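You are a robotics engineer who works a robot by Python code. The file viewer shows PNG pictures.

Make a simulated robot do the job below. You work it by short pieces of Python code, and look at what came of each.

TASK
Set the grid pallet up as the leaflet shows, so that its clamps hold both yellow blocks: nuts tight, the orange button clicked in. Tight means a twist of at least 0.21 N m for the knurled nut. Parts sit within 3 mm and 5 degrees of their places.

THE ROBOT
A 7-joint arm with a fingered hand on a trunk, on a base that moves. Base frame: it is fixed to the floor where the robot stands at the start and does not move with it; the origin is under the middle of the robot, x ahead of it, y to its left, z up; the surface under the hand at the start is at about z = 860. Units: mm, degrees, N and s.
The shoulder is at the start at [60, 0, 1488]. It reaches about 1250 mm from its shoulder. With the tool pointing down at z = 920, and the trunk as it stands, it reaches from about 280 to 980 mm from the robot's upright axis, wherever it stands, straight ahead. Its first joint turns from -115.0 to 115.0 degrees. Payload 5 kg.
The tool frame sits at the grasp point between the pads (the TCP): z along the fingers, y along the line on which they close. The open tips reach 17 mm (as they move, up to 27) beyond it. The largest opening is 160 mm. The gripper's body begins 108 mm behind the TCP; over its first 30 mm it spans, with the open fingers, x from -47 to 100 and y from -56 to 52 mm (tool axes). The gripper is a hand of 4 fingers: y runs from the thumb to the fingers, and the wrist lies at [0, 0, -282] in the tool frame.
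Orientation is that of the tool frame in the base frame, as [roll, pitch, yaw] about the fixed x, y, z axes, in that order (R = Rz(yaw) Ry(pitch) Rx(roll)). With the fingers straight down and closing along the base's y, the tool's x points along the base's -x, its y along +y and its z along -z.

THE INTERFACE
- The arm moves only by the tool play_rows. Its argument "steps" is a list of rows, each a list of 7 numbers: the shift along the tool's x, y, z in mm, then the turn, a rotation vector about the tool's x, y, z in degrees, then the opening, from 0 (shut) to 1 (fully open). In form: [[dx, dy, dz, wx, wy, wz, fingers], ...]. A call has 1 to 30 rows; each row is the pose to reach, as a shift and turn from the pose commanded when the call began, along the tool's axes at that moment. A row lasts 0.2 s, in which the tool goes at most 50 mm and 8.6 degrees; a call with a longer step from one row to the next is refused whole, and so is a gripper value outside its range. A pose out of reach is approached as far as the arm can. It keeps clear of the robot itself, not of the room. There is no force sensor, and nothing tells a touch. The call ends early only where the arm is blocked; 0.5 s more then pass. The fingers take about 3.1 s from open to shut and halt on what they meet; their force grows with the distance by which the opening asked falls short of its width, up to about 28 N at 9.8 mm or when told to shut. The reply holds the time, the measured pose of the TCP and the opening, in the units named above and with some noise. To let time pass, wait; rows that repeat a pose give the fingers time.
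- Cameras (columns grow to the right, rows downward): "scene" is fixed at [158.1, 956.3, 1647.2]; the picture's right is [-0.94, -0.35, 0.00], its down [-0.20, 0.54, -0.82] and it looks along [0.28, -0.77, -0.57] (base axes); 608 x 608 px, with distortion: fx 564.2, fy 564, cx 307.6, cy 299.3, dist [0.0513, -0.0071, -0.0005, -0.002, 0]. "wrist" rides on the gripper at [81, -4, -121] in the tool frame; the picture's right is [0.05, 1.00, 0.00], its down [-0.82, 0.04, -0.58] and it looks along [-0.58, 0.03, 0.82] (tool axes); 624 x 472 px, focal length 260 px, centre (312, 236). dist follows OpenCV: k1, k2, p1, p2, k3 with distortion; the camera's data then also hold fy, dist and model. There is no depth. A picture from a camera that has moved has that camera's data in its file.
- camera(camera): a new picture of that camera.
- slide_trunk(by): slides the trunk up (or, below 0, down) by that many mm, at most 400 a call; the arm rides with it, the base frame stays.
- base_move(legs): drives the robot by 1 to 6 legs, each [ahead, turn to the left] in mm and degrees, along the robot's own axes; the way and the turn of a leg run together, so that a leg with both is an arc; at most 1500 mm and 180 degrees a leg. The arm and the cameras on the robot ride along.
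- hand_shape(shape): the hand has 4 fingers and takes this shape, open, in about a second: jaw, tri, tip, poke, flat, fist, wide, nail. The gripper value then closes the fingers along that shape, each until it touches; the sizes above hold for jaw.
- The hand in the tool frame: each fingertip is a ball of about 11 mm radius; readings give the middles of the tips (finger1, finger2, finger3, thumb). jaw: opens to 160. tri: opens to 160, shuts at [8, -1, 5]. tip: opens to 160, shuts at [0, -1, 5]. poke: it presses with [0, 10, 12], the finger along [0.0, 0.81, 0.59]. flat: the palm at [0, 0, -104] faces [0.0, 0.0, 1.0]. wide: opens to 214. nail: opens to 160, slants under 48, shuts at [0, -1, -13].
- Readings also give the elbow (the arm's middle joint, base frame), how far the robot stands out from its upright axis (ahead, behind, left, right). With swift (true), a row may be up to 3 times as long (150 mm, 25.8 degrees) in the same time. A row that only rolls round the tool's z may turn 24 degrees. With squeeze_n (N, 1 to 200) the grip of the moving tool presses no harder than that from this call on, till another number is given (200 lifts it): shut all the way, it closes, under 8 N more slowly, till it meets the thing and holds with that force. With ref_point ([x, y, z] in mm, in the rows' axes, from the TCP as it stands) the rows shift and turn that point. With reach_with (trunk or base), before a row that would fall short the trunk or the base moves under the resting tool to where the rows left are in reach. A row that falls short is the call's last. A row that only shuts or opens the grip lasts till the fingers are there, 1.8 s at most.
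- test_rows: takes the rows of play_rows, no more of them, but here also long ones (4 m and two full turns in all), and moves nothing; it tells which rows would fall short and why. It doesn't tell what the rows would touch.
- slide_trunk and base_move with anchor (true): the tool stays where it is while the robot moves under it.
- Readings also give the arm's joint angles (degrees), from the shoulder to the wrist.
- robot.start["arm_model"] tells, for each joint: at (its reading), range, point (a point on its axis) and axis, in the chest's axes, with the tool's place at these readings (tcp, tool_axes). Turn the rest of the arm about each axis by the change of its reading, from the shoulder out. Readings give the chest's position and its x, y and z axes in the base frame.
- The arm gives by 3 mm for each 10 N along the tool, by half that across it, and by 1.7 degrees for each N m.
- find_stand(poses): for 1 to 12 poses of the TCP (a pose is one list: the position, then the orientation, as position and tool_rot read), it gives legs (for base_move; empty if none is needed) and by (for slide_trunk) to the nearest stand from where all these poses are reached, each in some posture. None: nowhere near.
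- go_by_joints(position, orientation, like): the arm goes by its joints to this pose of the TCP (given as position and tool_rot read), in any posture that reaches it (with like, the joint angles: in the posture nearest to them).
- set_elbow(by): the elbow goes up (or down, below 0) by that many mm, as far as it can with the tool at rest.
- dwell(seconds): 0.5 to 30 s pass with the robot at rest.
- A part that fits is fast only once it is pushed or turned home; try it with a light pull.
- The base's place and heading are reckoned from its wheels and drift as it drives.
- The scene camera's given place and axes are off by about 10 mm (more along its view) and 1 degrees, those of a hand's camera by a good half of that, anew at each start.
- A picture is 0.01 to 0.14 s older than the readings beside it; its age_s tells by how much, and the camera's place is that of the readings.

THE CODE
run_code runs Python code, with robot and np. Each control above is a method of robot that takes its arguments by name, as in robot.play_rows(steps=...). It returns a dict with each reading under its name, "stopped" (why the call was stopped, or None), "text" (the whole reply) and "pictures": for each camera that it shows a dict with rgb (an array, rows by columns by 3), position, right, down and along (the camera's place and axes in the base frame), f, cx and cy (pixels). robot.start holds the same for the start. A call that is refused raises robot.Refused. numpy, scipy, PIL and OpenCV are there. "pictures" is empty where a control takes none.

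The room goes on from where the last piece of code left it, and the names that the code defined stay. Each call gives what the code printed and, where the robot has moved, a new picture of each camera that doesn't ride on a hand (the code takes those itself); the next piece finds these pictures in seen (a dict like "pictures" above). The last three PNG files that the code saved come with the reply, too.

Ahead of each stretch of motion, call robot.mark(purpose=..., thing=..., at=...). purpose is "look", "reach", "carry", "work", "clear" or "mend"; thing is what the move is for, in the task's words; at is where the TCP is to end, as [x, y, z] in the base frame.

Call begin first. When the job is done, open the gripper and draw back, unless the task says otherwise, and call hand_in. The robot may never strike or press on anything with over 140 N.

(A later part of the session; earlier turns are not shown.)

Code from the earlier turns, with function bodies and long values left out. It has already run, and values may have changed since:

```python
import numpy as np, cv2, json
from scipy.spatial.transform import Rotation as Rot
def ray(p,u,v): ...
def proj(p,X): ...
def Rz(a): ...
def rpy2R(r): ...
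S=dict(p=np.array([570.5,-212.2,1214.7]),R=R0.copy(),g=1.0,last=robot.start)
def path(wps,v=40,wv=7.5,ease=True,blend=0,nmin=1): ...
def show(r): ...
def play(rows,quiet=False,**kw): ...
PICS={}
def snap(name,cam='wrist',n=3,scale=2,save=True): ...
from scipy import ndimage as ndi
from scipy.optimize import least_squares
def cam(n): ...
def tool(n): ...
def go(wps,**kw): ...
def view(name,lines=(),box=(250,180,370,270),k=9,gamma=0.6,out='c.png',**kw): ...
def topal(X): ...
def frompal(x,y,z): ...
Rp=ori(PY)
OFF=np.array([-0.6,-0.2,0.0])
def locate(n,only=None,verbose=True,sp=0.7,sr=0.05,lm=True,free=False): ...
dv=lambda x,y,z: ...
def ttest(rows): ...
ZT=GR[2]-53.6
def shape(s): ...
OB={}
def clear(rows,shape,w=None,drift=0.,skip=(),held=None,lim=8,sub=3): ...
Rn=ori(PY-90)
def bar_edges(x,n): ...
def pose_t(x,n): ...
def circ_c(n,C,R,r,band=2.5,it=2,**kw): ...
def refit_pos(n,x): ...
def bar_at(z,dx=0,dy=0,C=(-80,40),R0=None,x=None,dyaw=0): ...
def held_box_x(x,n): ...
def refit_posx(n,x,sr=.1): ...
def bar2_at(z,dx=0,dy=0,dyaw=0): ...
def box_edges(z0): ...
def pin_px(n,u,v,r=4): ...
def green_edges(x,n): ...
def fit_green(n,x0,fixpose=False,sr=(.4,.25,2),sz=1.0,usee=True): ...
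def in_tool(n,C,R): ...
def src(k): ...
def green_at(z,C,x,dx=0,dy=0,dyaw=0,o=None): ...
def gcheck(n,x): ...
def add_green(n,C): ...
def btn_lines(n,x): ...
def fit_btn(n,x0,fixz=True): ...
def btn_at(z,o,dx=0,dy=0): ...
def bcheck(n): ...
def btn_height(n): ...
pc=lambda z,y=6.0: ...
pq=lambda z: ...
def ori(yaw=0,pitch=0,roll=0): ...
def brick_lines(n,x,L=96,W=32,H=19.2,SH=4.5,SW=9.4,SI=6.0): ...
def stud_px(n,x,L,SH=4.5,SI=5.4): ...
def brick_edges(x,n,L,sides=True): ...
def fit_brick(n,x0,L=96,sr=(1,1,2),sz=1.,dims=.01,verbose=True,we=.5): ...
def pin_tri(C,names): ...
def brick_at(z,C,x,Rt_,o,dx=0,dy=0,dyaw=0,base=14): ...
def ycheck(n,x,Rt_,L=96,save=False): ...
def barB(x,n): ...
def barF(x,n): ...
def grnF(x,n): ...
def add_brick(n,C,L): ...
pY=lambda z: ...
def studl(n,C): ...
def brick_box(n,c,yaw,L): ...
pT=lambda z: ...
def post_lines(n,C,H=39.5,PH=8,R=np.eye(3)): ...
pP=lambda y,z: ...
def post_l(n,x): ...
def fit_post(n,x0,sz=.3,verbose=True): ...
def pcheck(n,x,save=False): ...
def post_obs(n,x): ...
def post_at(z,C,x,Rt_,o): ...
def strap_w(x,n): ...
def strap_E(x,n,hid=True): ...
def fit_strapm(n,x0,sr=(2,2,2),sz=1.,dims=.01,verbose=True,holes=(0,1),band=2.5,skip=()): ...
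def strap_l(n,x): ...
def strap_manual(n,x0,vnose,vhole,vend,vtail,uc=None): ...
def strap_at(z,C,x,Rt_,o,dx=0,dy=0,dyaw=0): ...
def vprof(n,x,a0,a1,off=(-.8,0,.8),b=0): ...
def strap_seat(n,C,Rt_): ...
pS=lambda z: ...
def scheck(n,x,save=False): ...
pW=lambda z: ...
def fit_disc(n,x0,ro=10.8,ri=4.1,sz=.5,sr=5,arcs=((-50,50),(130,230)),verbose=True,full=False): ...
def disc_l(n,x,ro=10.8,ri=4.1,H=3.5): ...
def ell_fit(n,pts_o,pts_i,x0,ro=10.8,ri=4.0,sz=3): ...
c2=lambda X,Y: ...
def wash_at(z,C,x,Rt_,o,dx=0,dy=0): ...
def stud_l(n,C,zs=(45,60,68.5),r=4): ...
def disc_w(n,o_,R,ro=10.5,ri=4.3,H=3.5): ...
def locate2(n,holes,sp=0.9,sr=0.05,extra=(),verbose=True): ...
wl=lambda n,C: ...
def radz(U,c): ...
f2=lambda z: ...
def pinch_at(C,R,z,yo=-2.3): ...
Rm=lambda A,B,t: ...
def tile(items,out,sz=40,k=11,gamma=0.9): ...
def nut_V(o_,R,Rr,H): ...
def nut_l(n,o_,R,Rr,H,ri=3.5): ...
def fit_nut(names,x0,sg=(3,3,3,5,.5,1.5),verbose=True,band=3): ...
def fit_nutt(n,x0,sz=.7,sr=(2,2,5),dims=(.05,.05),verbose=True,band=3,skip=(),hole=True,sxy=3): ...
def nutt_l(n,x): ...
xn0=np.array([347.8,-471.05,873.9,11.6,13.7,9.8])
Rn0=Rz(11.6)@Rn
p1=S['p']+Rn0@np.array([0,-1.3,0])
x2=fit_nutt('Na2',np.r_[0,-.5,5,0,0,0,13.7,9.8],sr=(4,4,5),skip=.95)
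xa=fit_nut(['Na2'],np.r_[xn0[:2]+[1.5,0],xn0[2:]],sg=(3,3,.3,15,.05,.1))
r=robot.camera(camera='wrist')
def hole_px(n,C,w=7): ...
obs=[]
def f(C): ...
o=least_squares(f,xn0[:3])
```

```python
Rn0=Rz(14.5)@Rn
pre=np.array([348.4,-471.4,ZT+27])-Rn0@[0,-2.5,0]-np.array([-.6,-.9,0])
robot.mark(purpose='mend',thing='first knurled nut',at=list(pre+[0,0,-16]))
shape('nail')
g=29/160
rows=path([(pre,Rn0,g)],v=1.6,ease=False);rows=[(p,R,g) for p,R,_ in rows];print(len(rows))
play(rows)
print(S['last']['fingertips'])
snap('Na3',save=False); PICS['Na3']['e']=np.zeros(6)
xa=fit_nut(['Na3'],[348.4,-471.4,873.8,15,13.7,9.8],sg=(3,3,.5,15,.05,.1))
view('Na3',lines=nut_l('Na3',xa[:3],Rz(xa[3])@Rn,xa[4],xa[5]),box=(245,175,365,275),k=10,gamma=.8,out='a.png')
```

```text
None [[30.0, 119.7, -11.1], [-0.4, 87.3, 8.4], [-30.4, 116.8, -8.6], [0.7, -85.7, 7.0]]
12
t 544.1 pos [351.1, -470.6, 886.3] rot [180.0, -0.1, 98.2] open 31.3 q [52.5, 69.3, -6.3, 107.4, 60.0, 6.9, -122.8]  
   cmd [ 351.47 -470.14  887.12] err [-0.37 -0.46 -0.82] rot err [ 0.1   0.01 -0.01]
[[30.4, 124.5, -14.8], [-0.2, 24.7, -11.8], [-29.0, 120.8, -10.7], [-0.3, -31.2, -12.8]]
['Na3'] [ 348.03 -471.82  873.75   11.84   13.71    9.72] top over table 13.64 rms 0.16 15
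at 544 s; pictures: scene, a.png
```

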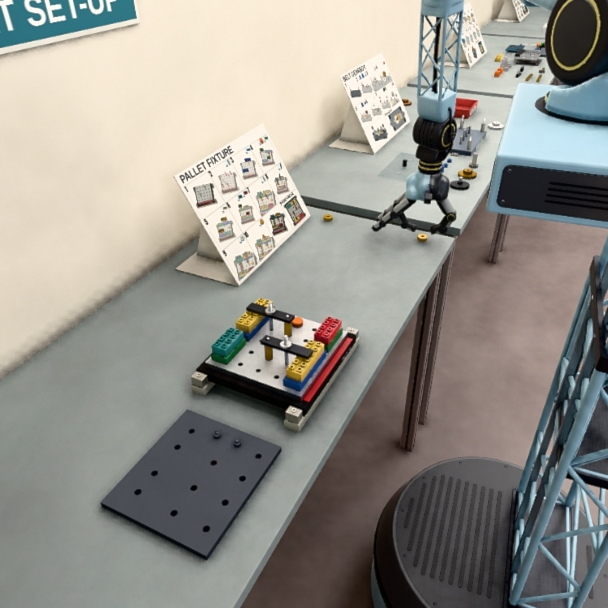

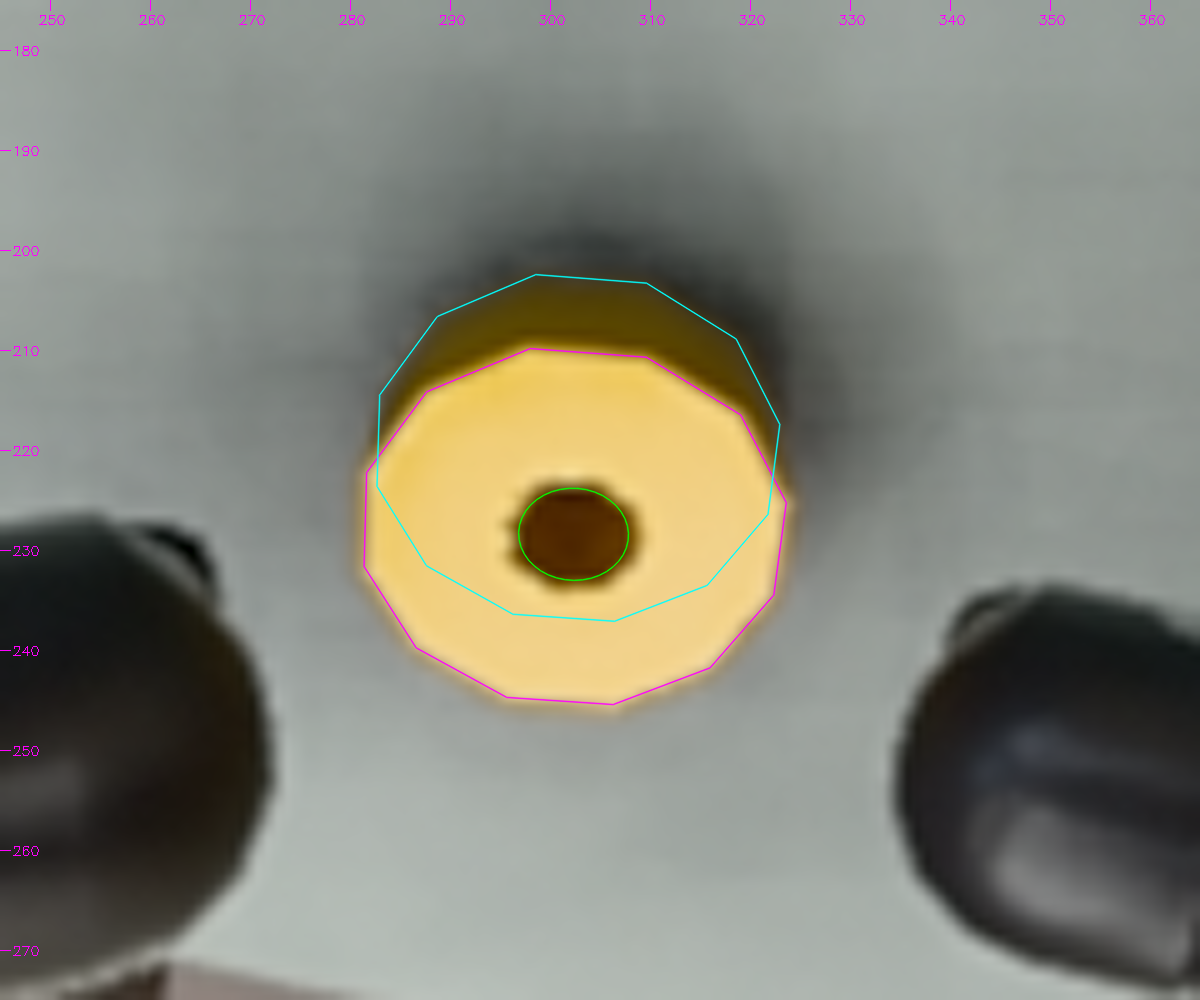

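```python
Rn0=Rz(11.8)@Rn
o=tool('Na3')[0]-S['p'];print(o)
tg=np.array([348.0,-471.7,873.75-3.4])-Rn0@[0,-2.6,0]-(.6*o+.4*np.array([-.6,-.9,0]))
go([(tg+[0,0,7],Rn0,g),(tg,Rn0,g)],v=7)
snap('Na4',save=False); PICS['Na4']['e']=np.zeros(6)
x4=fit_nutt('Na4',np.r_[in_tool('Na4',np.array([348,-471.7,873.75]),Rn0),13.7,9.8],sr=(.2,.2,3))
print(S['last']['fingertips'],tool('Na4')[0][2]-ZT)
view('Na4',lines=nutt_l('Na4',x4),box=(245,185,365,285),k=10,gamma=.8,out='a.png')
```

```text
[ 0.65 -0.37 -0.37]
t 545.4 pos [351.7, -469.9, 870.3] rot [179.9, -0.2, 95.5] open 29.5 q [53.1, 71.3, -5.8, 105.9, 60.9, 6.4, -121.2]  
   cmd [ 350.44 -470.87  870.57] err [ 1.26  0.97 -0.27] rot err [ 0.21 -0.08 -0.01]
Na4 [-0.87 -3.63 -4.   -0.13 -0.38 -1.02 13.71  9.79] rms 0.21 15
[[30.4, 124.5, -14.8], [-0.2, 24.7, -11.8], [-30.0, 122.5, -11.9], [-0.2, -27.1, -13.5]] 9.713220948773142
at 545 s; pictures: scene, a.png
```

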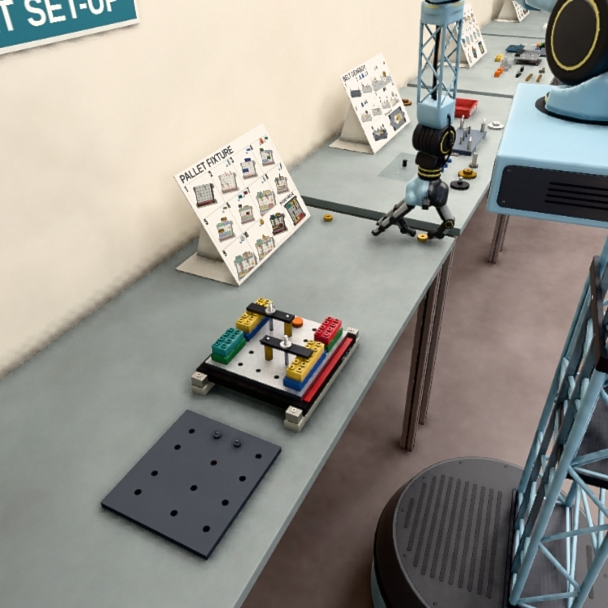

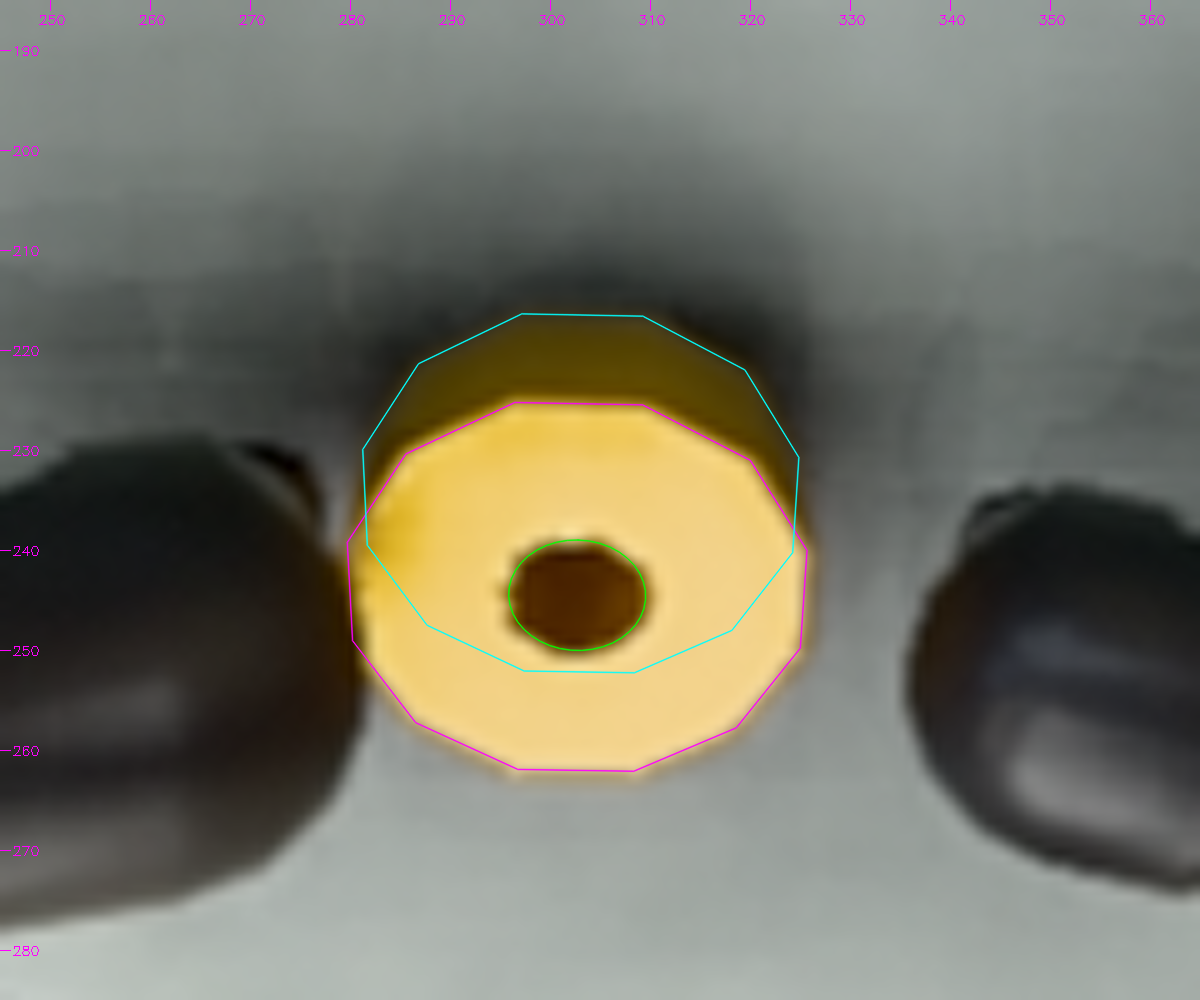

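```python
p1=S['p']+Rn0@np.array([-0.5,-1.3,-0.2])
r=play([(p1,Rn0,g),(p1,Rn0,0)],squeeze_n=10);print(r['fingertips'])
robot.mark(purpose='carry',thing='first knurled nut to the back stud',at=list(frompal(40,-40,85)))
go([(p1+[0,0,24],Rn0,0)],v=8,ease=False)
print(S['last']['fingertips'])
snap('Na5',save=False); PICS['Na5']['e']=np.zeros(6)
x5=fit_nutt('Na5',np.r_[0,-2.5,-3.2,0,0,-1,13.7,9.8],sr=(4,4,5),skip=.8)
view('Na5',lines=nutt_l('Na5',x5),box=(245,185,365,285),k=10,gamma=.8,out='a.png')
```

```text
t 547.1 pos [349.7, -471.7, 869.4] rot [179.9, -0.2, 95.5] open 18.1 q [53.4, 71.2, -5.7, 105.9, 60.7, 6.3, -121.3]  
   cmd [ 349.19 -471.49  870.77] err [ 0.51 -0.21 -1.37] rot err [ 0.21 -0.08 -0.01]
[[30.1, 108.0, -0.9], [0.2, 19.7, -12.7], [-30.3, 109.4, -3.8], [-0.8, -22.6, -14.0]]
t 548.1 pos [349.1, -471.9, 895.4] rot [179.9, -0.2, 95.5] open 17.7 q [52.4, 68.5, -6.8, 108.0, 59.9, 7.5, -120.2]  
   cmd [ 349.19 -471.49  894.77] err [-0.09 -0.41  0.63] rot err [ 0.21 -0.08 -0.01]
[[29.4, 102.0, 2.0], [-0.4, 19.2, -11.3], [-29.9, 99.7, 2.5], [0.3, -22.4, -12.6]]
Na5 [-0.5  -1.44 -3.23 -0.94 -0.65 -0.67 13.7   9.8 ] rms 0.06 9
at 548 s; pictures: scene, a.png
```

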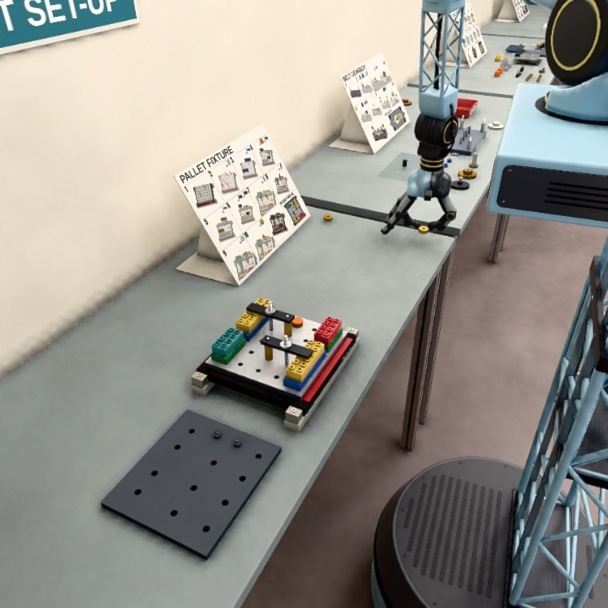

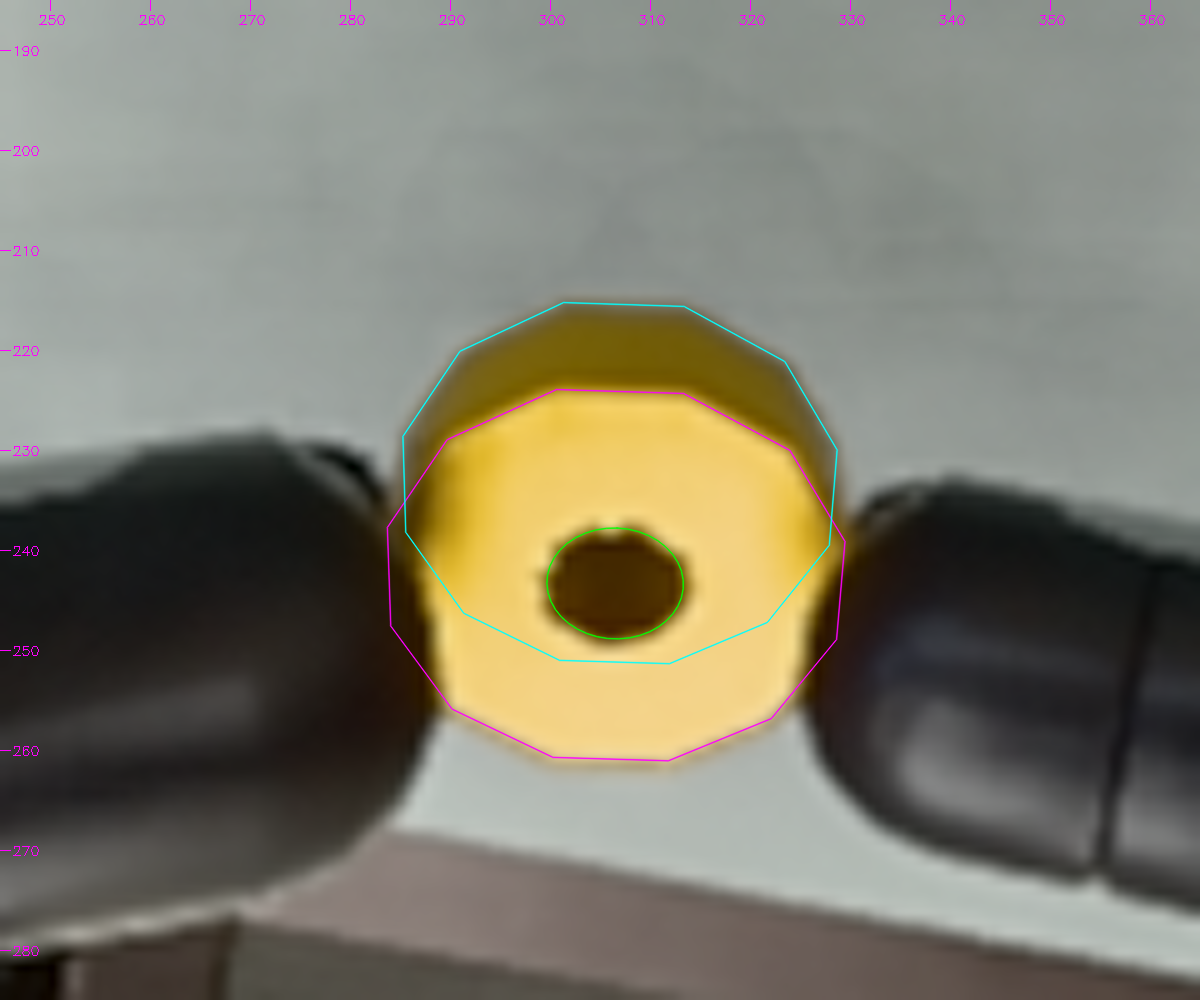

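```python
OB.pop('nut0',None)
xN=np.r_[x5[:3],0,0,0]
HN=13.7
t=np.linspace(0,6.28,12);heldn=np.vstack([np.c_[13.7*np.cos(t)+xN[0],13.7*np.sin(t)+xN[1],0*t+xN[2]+10],np.c_[8*np.cos(t)+xN[0],8*np.sin(t)+xN[1],0*t+xN[2]+HN]])
YS=-2.0
def nut_at(z,C,yaw,o,x=None):
    x=xN if x is None else x
    R=ori(yaw);return frompal(C[0],C[1],z)-R@x[:3]-np.array(o),R
print(Rot.from_matrix(ori(YS)@Rp.T).as_rotvec(degrees=True),Rot.from_matrix(ori(-84.5)@Rn0.T).as_rotvec(degrees=True))
pb,Rb=nut_at(90,(40,-40),YS,OFF)
rows=path([(S['p']+[15,45,45],ori(-78),0),(frompal(15,-190,104),ori(-25),0),(pb+[0,-12,14],Rb,0),(pb,Rb,0)],v=42,wv=7.5,blend=0.8)
print(len(rows));clear(rows,'nail',w=17.7,drift=1,held=heldn,lim=15);print(ttest(rows))
```

```text
[0.   0.   4.29] [ 0.    0.   -0.01]
17
clear: stud3-held 8.8@16
every row is in reach
at 548 s; pictures: scene
```

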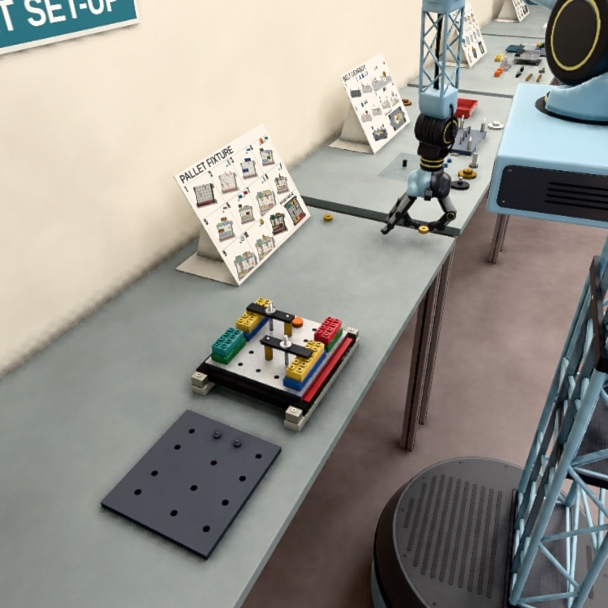

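```python
robot.mark(purpose='carry',thing='first knurled nut onto the back stud',at=list(pb+[0,0,-9]))
r=play(rows,squeeze_n=10);print(r['text'])
snap('Na6'); locate('Na6')
x6=fit_nutt('Na6',x5,sz=.3,sr=(2,2,3),skip=.8)
print(topal(pose_t(x6,'Na6')[0]))
view('Na6',lines=nutt_l('Na6',x6)+stud_l('Na6',(40,-40),zs=(50.4,68.5)),box=(255,185,355,275),k=10,gamma=.8,out='a.png')
```

```text
t 552.1 pos [554.2, 112.6, 999.6] rot [-179.7, -0.1, 177.8] open 17.5 q [-19.9, 55.6, -7.6, 121.0, 58.6, 7.1, -130.6]  
   cmd [ 553.49  112.96 1000.49] err [ 0.71 -0.36 -0.89] rot err [-0.3   0.11 -0.2 ]
time: 552.1
position: [554.2, 112.6, 999.6]
tool_rot: [-179.7, -0.1, 177.8]
opening: 17.5
shape: nail
fingertips: [[29.4, 102.0, 2.0], [-0.4, 19.2, -11.3], [-29.9, 99.7, 2.5], [0.1, -23.1, -13.9]]
joint angles: [-19.9, 55.6, -7.6, 121.0, 58.6, 7.1, -130.6]
elbow: [470.0, 143.7, 1737.5]
joints allow a turn about the tool's z of: [320.0, -170.0]
trunk travel left (down, up): [-843.0, 147.0]
robot x, y, heading: [2.1, -1.0, 0.1]
stands out: [619.0, 310.0, 350.0, 350.0]
chest position: [-0.4, -0.0, 1489.2]
chest axes: [[1.0, 0.0, -0.0002], [0.0, 1.0, -0.0001], [0.0002, 0.0001, 1.0]]
Na6 holes 8 [] tool [554.22 113.42 998.05] off [ 0.74  0.47 -2.44] rot off [-0.25 -0.   -0.2 ]
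Na6 [-0.93 -2.15 -3.55  9.01 -6.23  3.92 13.99  9.8 ] rms 0.37 8
[ 41.73 -39.86  87.89]
at 552 s; pictures: scene, Na6.png, a.png
```

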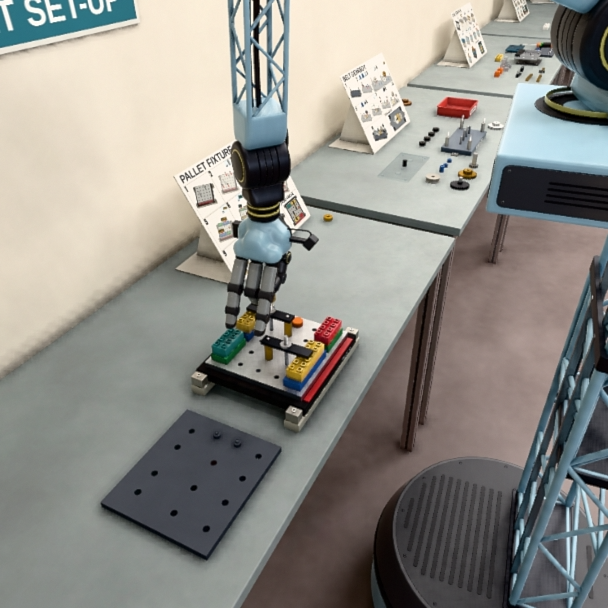

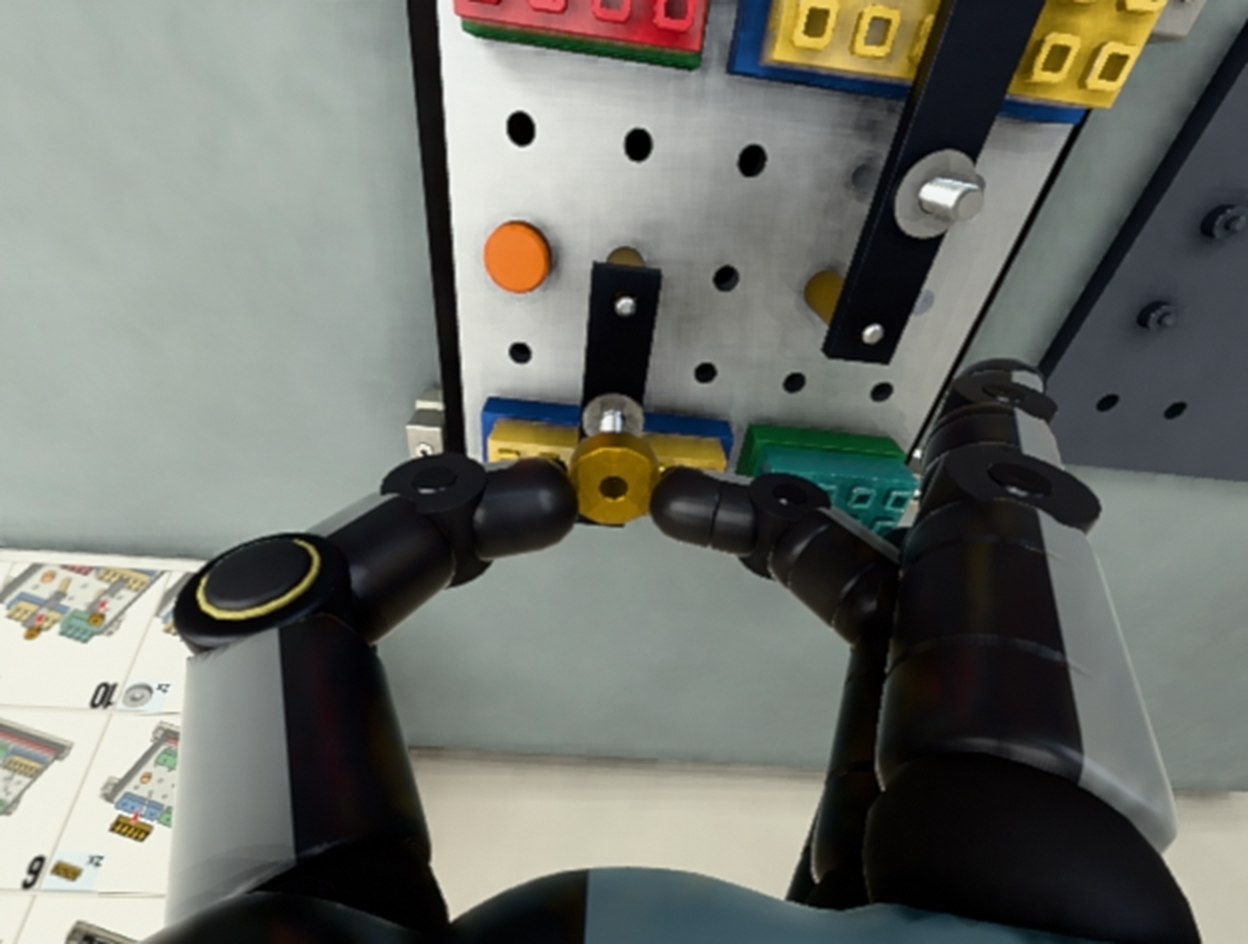

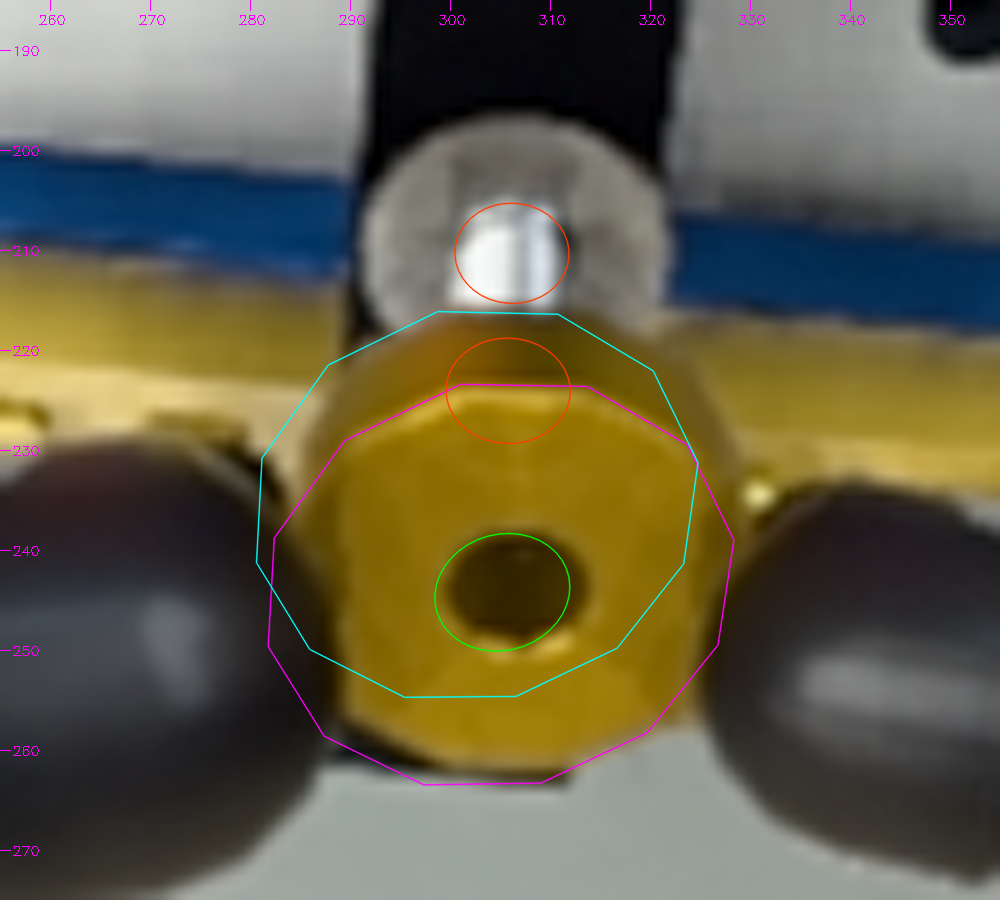

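```python
print(topal(pose_t(x5,'Na6')[0]))
o=tool('Na6')[0]-S['p']
p1,R1=nut_at(84.3,(40,-40),YS,.55*o+.45*OFF)
go([(p1,R1,0)],v=2,squeeze_n=10)
snap('Na7',save=False); locate('Na7')
print(topal(pose_t(x5,'Na7')[0]))
view('Na7',lines=nutt_l('Na7',x5)+stud_l('Na7',(40,-40),zs=(50.4,68.5)),box=(255,185,355,275),k=10,gamma=.8,out='a.png')
```

```text
[ 41.25 -39.18  87.57]
t 553.2 pos [553.7, 112.9, 997.0] rot [-179.8, 0.0, 177.8] open 17.5 q [-19.1, 55.8, -6.7, 121.1, 58.6, 6.4, -131.0]  
   cmd [552.75 112.59 996.13] err [0.95 0.31 0.87] rot err [-0.2   0.01 -0.2 ]
Na7 holes 8 [] tool [553.07 112.93 995.71] off [ 0.32  0.34 -0.42] rot off [-0.18 -0.07 -0.26]
[ 40.15 -39.8   85.23]
at 553 s; pictures: scene, a.png
```

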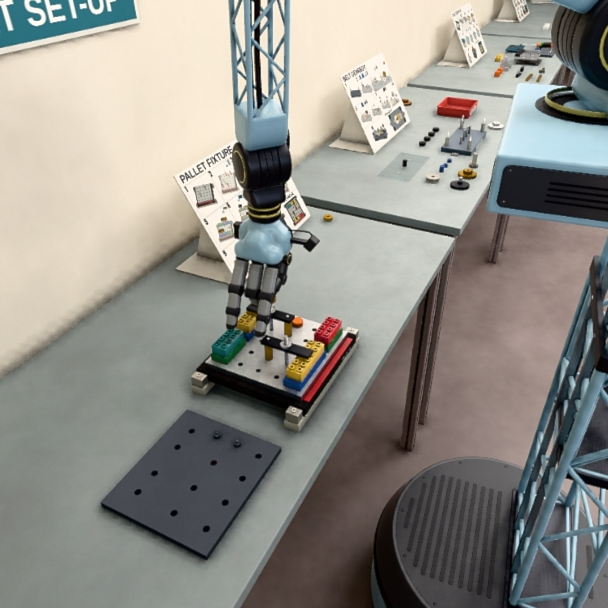

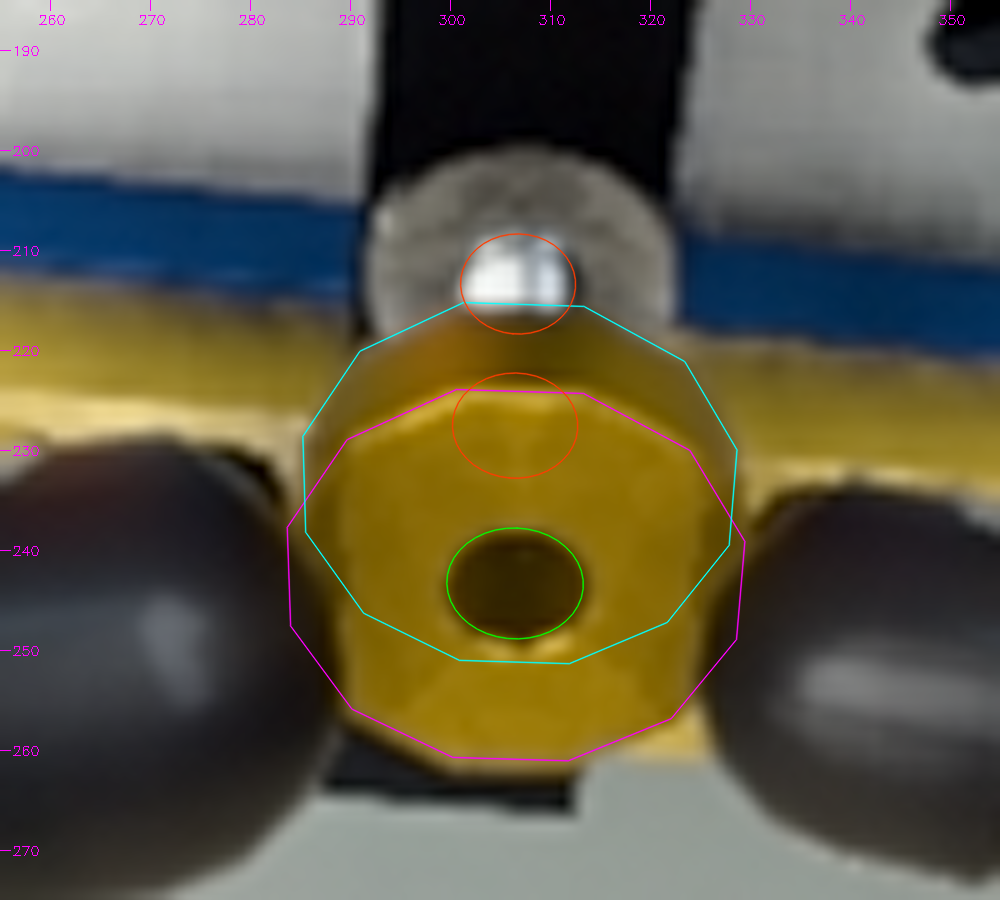

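```python
def nut_z(n,C,z0,verbose=True,r=4.15):
    "the nut's top from its hole's pixel, taken on the stud's axis"
    uv,rr,rms,cc=circ_c(n,frompal(C[0],C[1],z0),ori(0),r,band=3)
    q,d=ray(cam(n),*uv);a=frompal(C[0],C[1],0);t=((a-q)[:2]@d[:2])/(d[:2]@d[:2]);X=q+d*t
    if verbose: print(n,'hole px',uv.round(2),'r',round(rr,2),'rms',round(rms,2),'on axis',topal(X).round(2))
    return topal(X)[2]
go([(S['p']+dv(-.1,-.1,-6.3),S['R'],0)],v=1.6,ease=False,squeeze_n=10)
print(S['last']['fingertips'])
snap('Na8',save=False); locate('Na8')
c=topal(pose_t(x5,'Na8')[0]);print(c)
nut_z('Na8',(40,-40),c[2])
view('Na8',lines=nutt_l('Na8',x5)+stud_l('Na8',(40,-40),zs=(50.4,68.5)),box=(255,185,355,275),k=10,gamma=.8,out='a.png')
```

```text
t 554.3 pos [552.0, 113.2, 991.2] rot [-179.7, 0.0, 177.8] open 17.5 q [-18.3, 56.5, -5.8, 120.8, 58.6, 5.6, -131.1]  
   cmd [552.64 112.5  989.83] err [-0.64  0.7   1.37] rot err [-0.3   0.01 -0.2 ]
[[29.4, 102.0, 2.0], [-0.4, 19.2, -11.3], [-29.9, 99.7, 2.5], [0.1, -23.1, -13.9]]
Na8 holes 8 [] tool [552.43 113.25 989.75] off [-0.21  0.75 -0.08] rot off [-0.23 -0.03 -0.25]
[ 39.48 -39.55  79.26]
Na8 hole px [306.75 243.82] r 4.11 rms 0.09 on axis [ 39.94 -39.37  79.  ]
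at 554 s; pictures: scene, a.png
```

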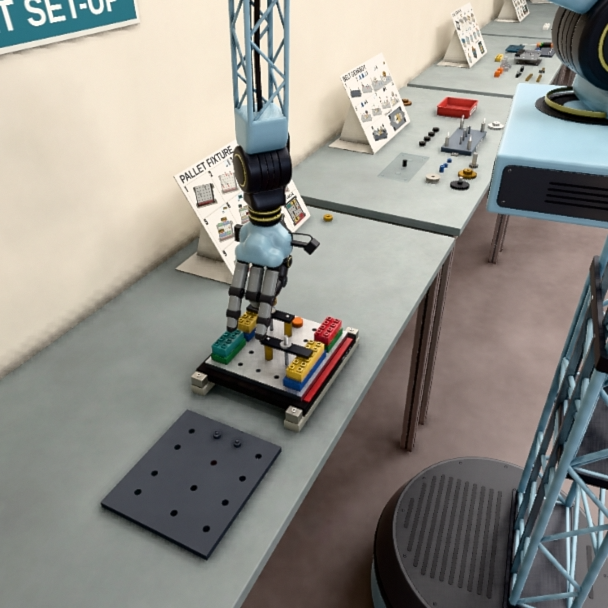

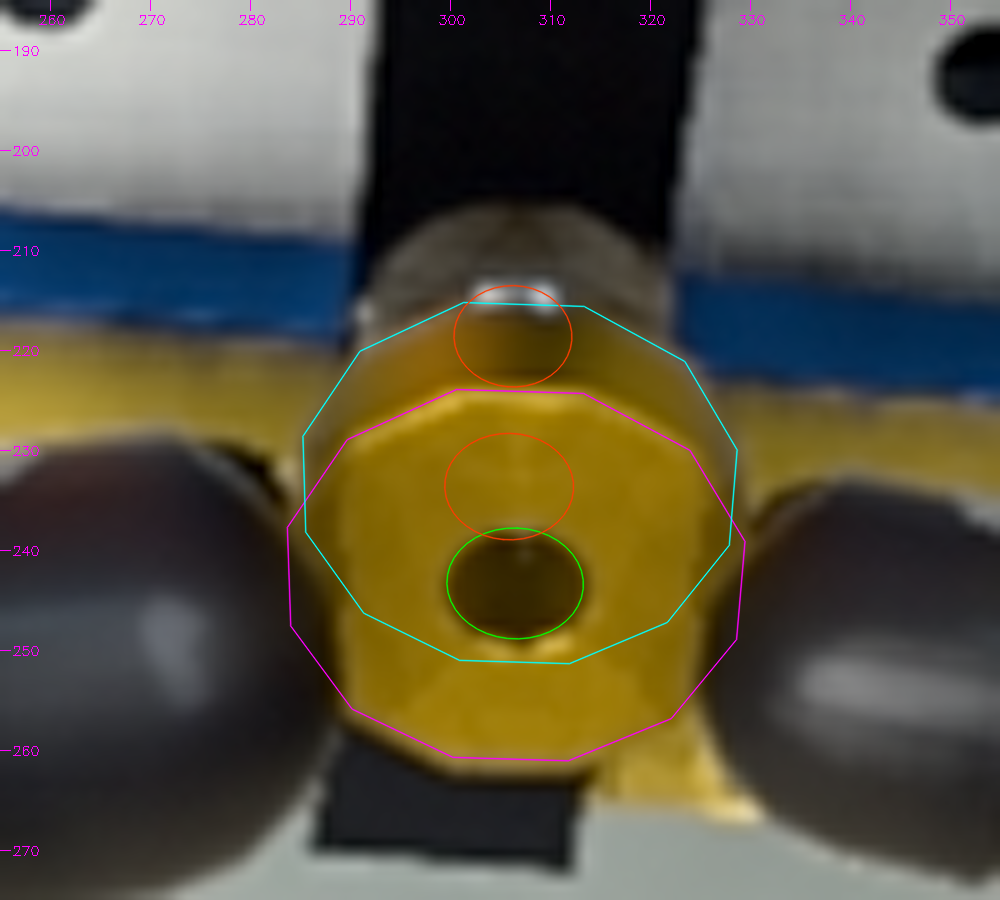

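```python
go([(S['p']+dv(.2,-.4,-3.5),S['R'],0)],v=1.3,ease=False,squeeze_n=10)
print(S['last']['fingertips'])
snap('Na9',save=False); locate('Na9')
c=topal(pose_t(x5,'Na9')[0]);print(c)
nut_z('Na9',(40,-40),c[2])
view('Na9',lines=nutt_l('Na9',x5)+stud_l('Na9',(40,-40),zs=(50.4,68.5)),box=(255,185,355,275),k=10,gamma=.8,out='a.png')
```

```text
t 555.4 pos [553.1, 113.7, 985.2] rot [-179.7, -0.1, 177.8] open 17.7 q [-17.9, 57.0, -5.4, 120.5, 58.5, 5.1, -131.2]  
   cmd [552.8  112.08 986.33] err [ 0.3   1.62 -1.13] rot err [-0.3   0.11 -0.2 ]
[[29.4, 102.0, 2.0], [0.3, 18.8, -12.3], [-30.4, 98.8, 3.2], [-0.2, -23.0, -13.3]]
Na9 holes 8 [] tool [552.91 113.15 985.01] off [ 0.12  1.07 -1.32] rot off [-0.23  0.03 -0.25]
[ 39.98 -39.59  74.52]
Na9 hole px [306.54 243.76] r 4.12 rms 0.08 on axis [ 39.96 -39.56  74.86]
at 555 s; pictures: scene, a.png
```

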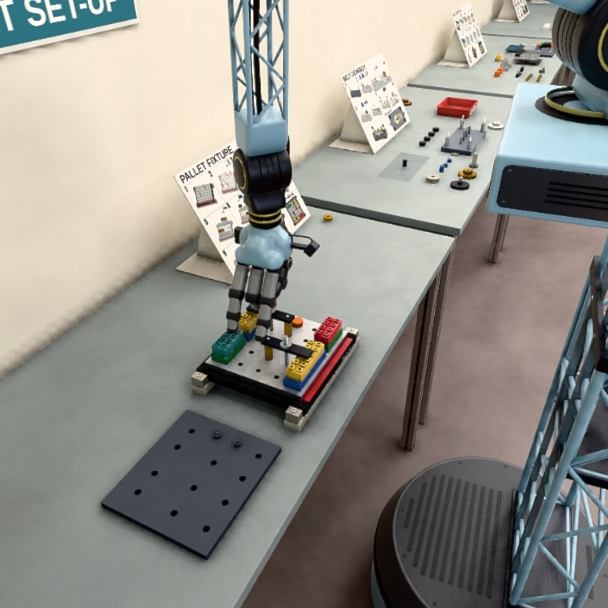

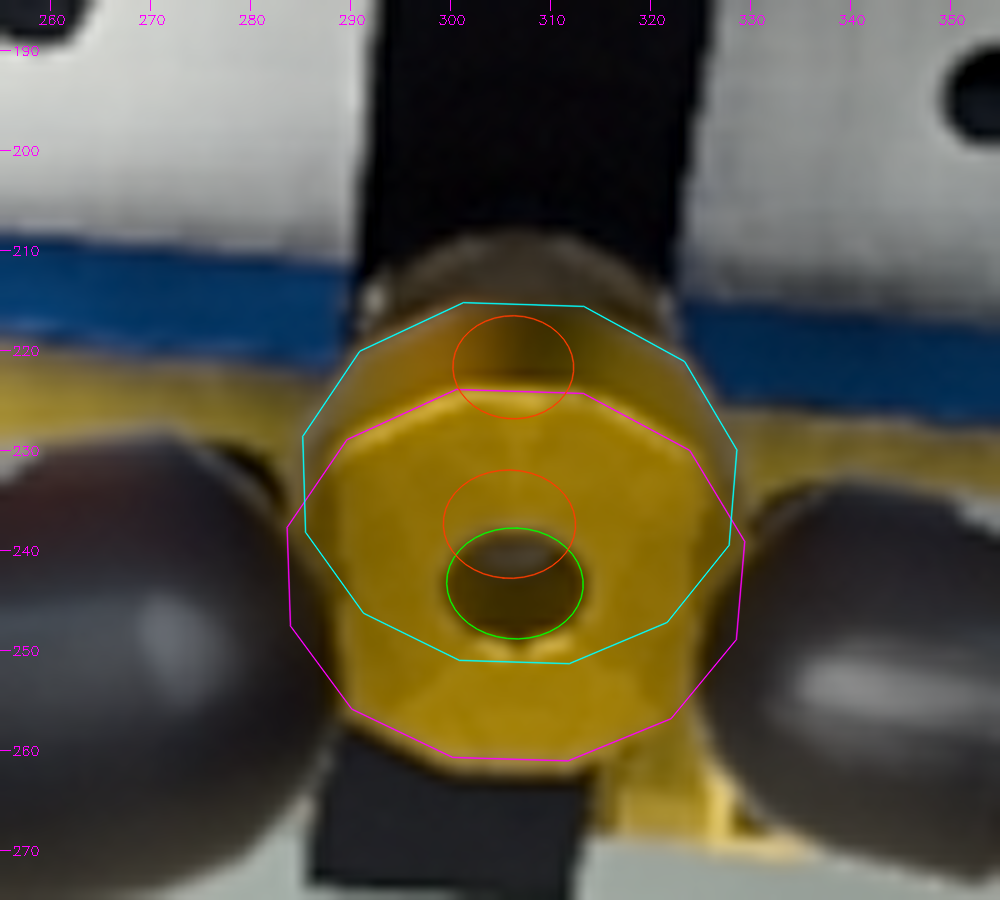

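```python
go([(S['p']+dv(0,-.3,-4.5),S['R'],0)],v=1.3,ease=False,squeeze_n=10)
print(S['last']['fingertips'])
snap('Na10',save=False); locate('Na10')
c=topal(pose_t(x5,'Na10')[0]);print(c)
nut_z('Na10',(40,-40),c[2])
view('Na10',lines=nutt_l('Na10',x5)+stud_l('Na10',(40,-40),zs=(50.4,68.5)),box=(255,185,355,275),k=10,gamma=.8,out='a.png')
```

```text
t 556.6 pos [553.8, 111.7, 981.7] rot [-179.8, -0.1, 177.8] open 17.7 q [-17.3, 57.4, -4.8, 120.4, 58.4, 4.6, -131.4]  
   cmd [552.76 111.79 981.83] err [ 1.04 -0.09 -0.13] rot err [-0.2   0.11 -0.2 ]
[[29.4, 102.0, 2.0], [0.3, 18.8, -12.3], [-30.4, 93.7, 5.6], [-0.2, -23.0, -13.3]]
Na10 holes 8 [] tool [552.5  112.8  981.46] off [-0.26  1.02 -0.37] rot off [-0.22 -0.02 -0.24]
[ 39.6  -39.99  70.98]
Na10 hole px [306.27 244.06] r 4.04 rms 0.26 on axis [ 40.01 -40.1   71.07]
at 557 s; pictures: scene, a.png
```

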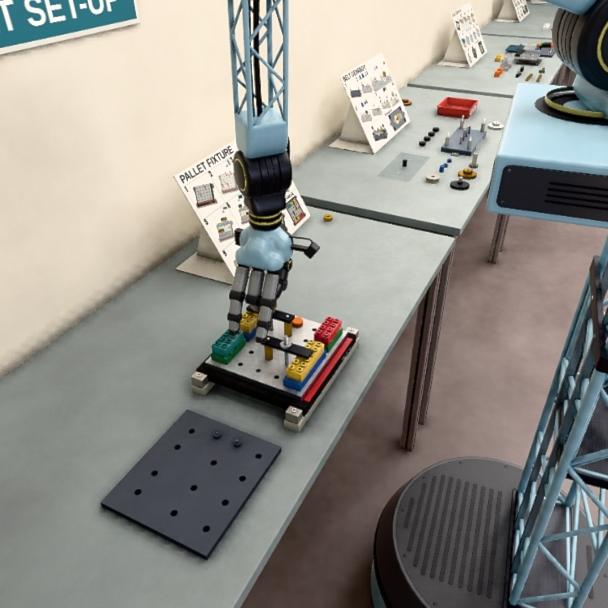

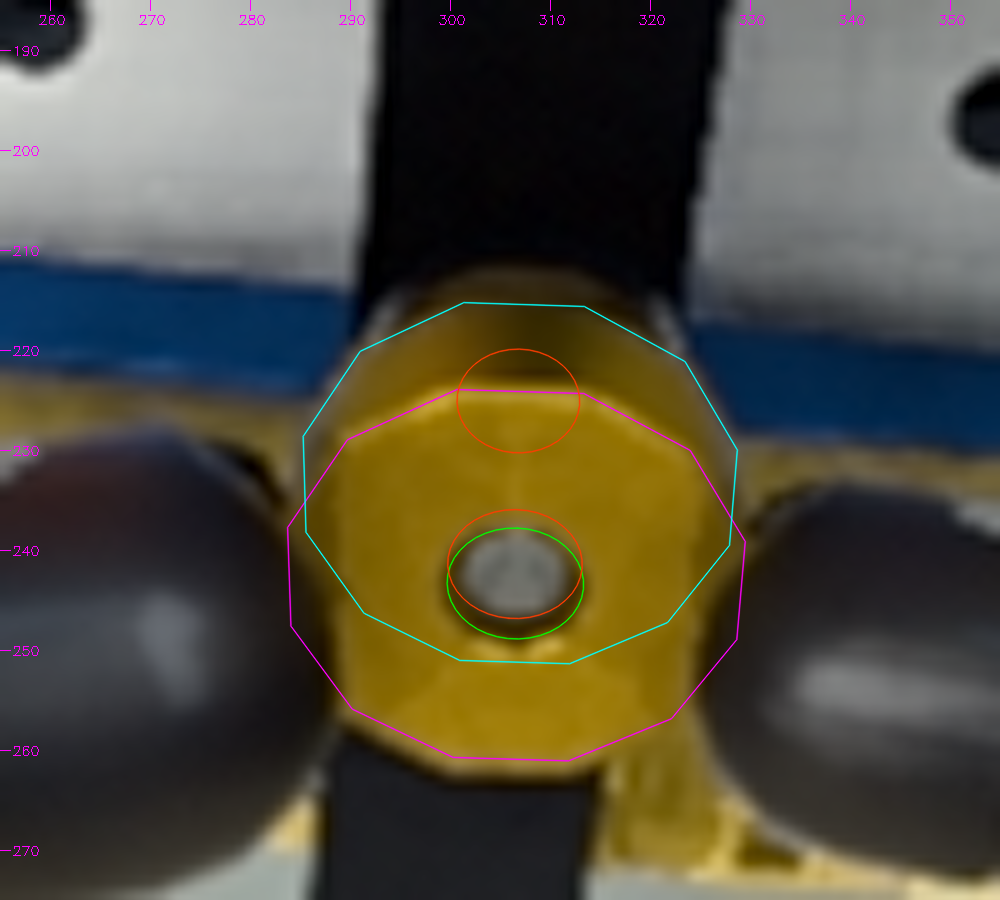

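```python
clear([(S['p'],S['R'],0),(S['p']+[0,0,-8],S['R'],0)],'nail',w=17.7,drift=1.1,lim=8)
go([(S['p']+dv(0.1,0,-4),S['R'],0)],v=1.3,ease=False,squeeze_n=10)
print(S['last']['fingertips'])
snap('Na11',save=False); locate('Na11')
c=topal(pose_t(x5,'Na11')[0]);print(c)
view('Na11',lines=nutt_l('Na11',x5)+stud_l('Na11',(40,-40),zs=(50.4,68.5)),box=(255,185,355,275),k=10,gamma=.8,out='a.png')
```

```text
clear: strapF-f10 -2.2@1, postLpin-f10 1.2@1, stud3-f20 5.8@1, tealB-f30 5.9@1, stud3-th0 6.2@1, postL-f10 6.6@1
t 557.7 pos [552.2, 113.1, 981.5] rot [-179.8, 0.0, 177.8] open 18.5 q [-17.1, 57.6, -4.6, 120.2, 58.3, 4.5, -131.3]  
   cmd [552.86 111.77 977.83] err [-0.66  1.33  3.67] rot err [-0.2   0.01 -0.2 ]
[[29.4, 102.0, 2.0], [0.3, 18.8, -12.3], [-30.4, 93.7, 5.6], [0.8, -22.7, -13.9]]
Na11 holes 8 [] tool [552.65 112.62 980.05] off [-0.21  0.85  2.22] rot off [-0.15 -0.   -0.25]
[ 39.77 -40.15  69.56]
at 558 s; pictures: scene, a.png
```

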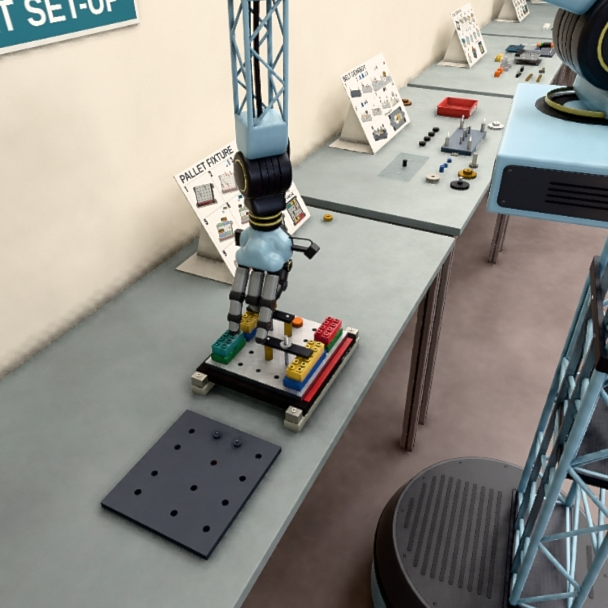

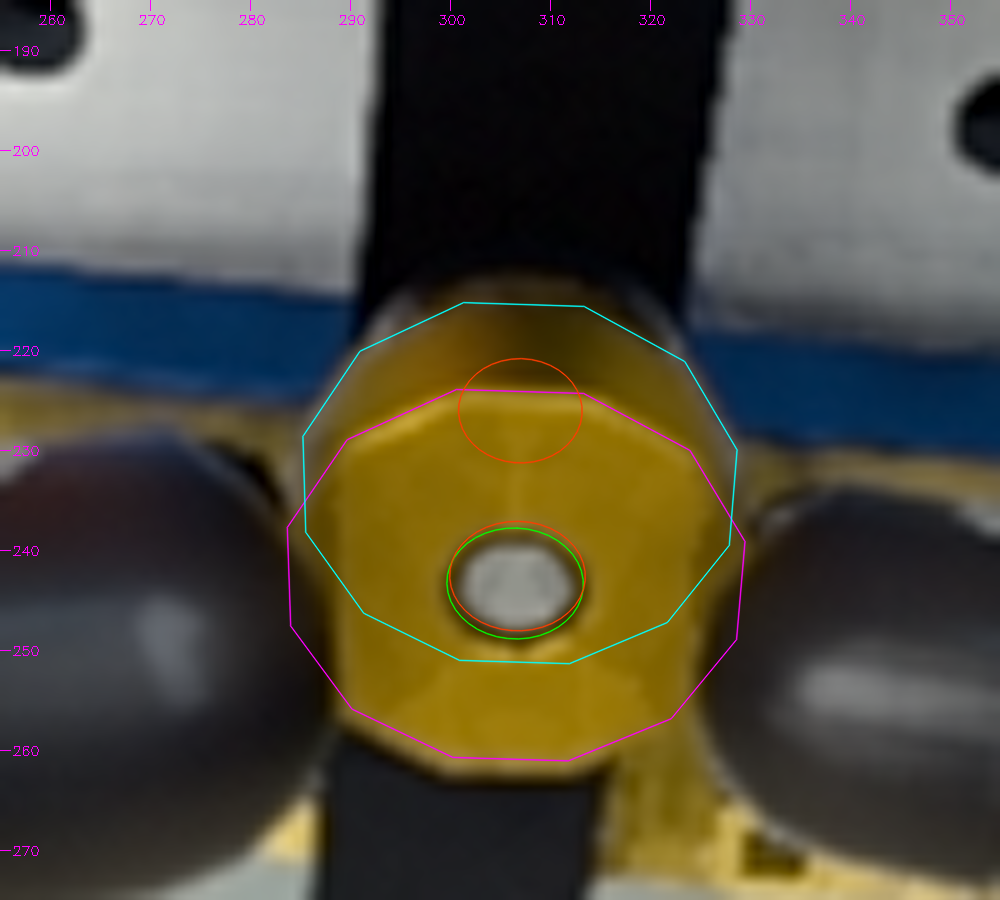

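```python
def roll_rows(ang,g,step=20.,dz=0.):
    n=max(1,int(np.ceil(abs(ang)/step+(0.9 if abs(ang)>2*step else 0))));w=np.ones(n)
    if n>3: w[0]=.55;w[-1]=.55
    while abs(ang)*w.max()/w.sum()>step+1e-6: w=np.insert(w,1,1.)
    return [[0,0,float(dz*s),0,0,float(ang*s),float(g)] for s in np.cumsum(w)/w.sum()]
def roll(ang,g,ref,step=20.,quiet=False,pre=(),post=(),**kw):
    "pure roll round the tool's z through ref; ang>0 is clockwise from above"
    rows=[[0,0,0,0,0,0,float(a)] for a in pre]+roll_rows(ang,g,step)+[[0,0,0,0,0,float(ang),float(a)] for a in post]
    r=robot.play_rows(steps=rows,ref_point=[float(v) for v in ref],**kw)
    c=S['p']+S['R']@ref;S['R']=S['R']@Rz(ang);S['p']=c-S['R']@ref;S['g']=rows[-1][6];S['last']=r
    if r.get('stopped'): print('STOPPED',r['text'])
    if not quiet: show(r);print('   cmd',S['p'],'err',np.array(r['position'])-S['p'],'rot err',Rot.from_matrix(rpy2R(r['tool_rot'])@S['R'].T).as_rotvec(degrees=True),r['fingertips'])
    return r
def sweep(C,z,y0,y1,x=None,w=17.7,drift=1.1,shape='nail',lim=6,skip=()):
    rows=[(*nut_at(z,C,y,OFF,x),0) for y in np.linspace(y0,y1,int(abs(y1-y0)/8)+2)]
    clear(rows,shape,w=w,drift=drift,lim=lim,skip=skip,sub=2)
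sweep((40,-40),68.5,-2,-280,skip=('stud3',))
ref=np.array([x5[0],x5[1],0.])
print(robot.test_rows(steps=roll_rows(278,0),ref_point=list(map(float,ref)))['text'][:300])
```

```text
clear: strapF-f10 3.1@0, postLpin-f10 5.3@0
every row is in reach
fingertips at the last pose, as now bent (base frame): [[446.0, 98.0, 975.0], [533.0, 114.0, 989.0], [465.0, 156.0, 972.0], [575.0, 106.0, 992.0]]
at 558 s; pictures: scene
```

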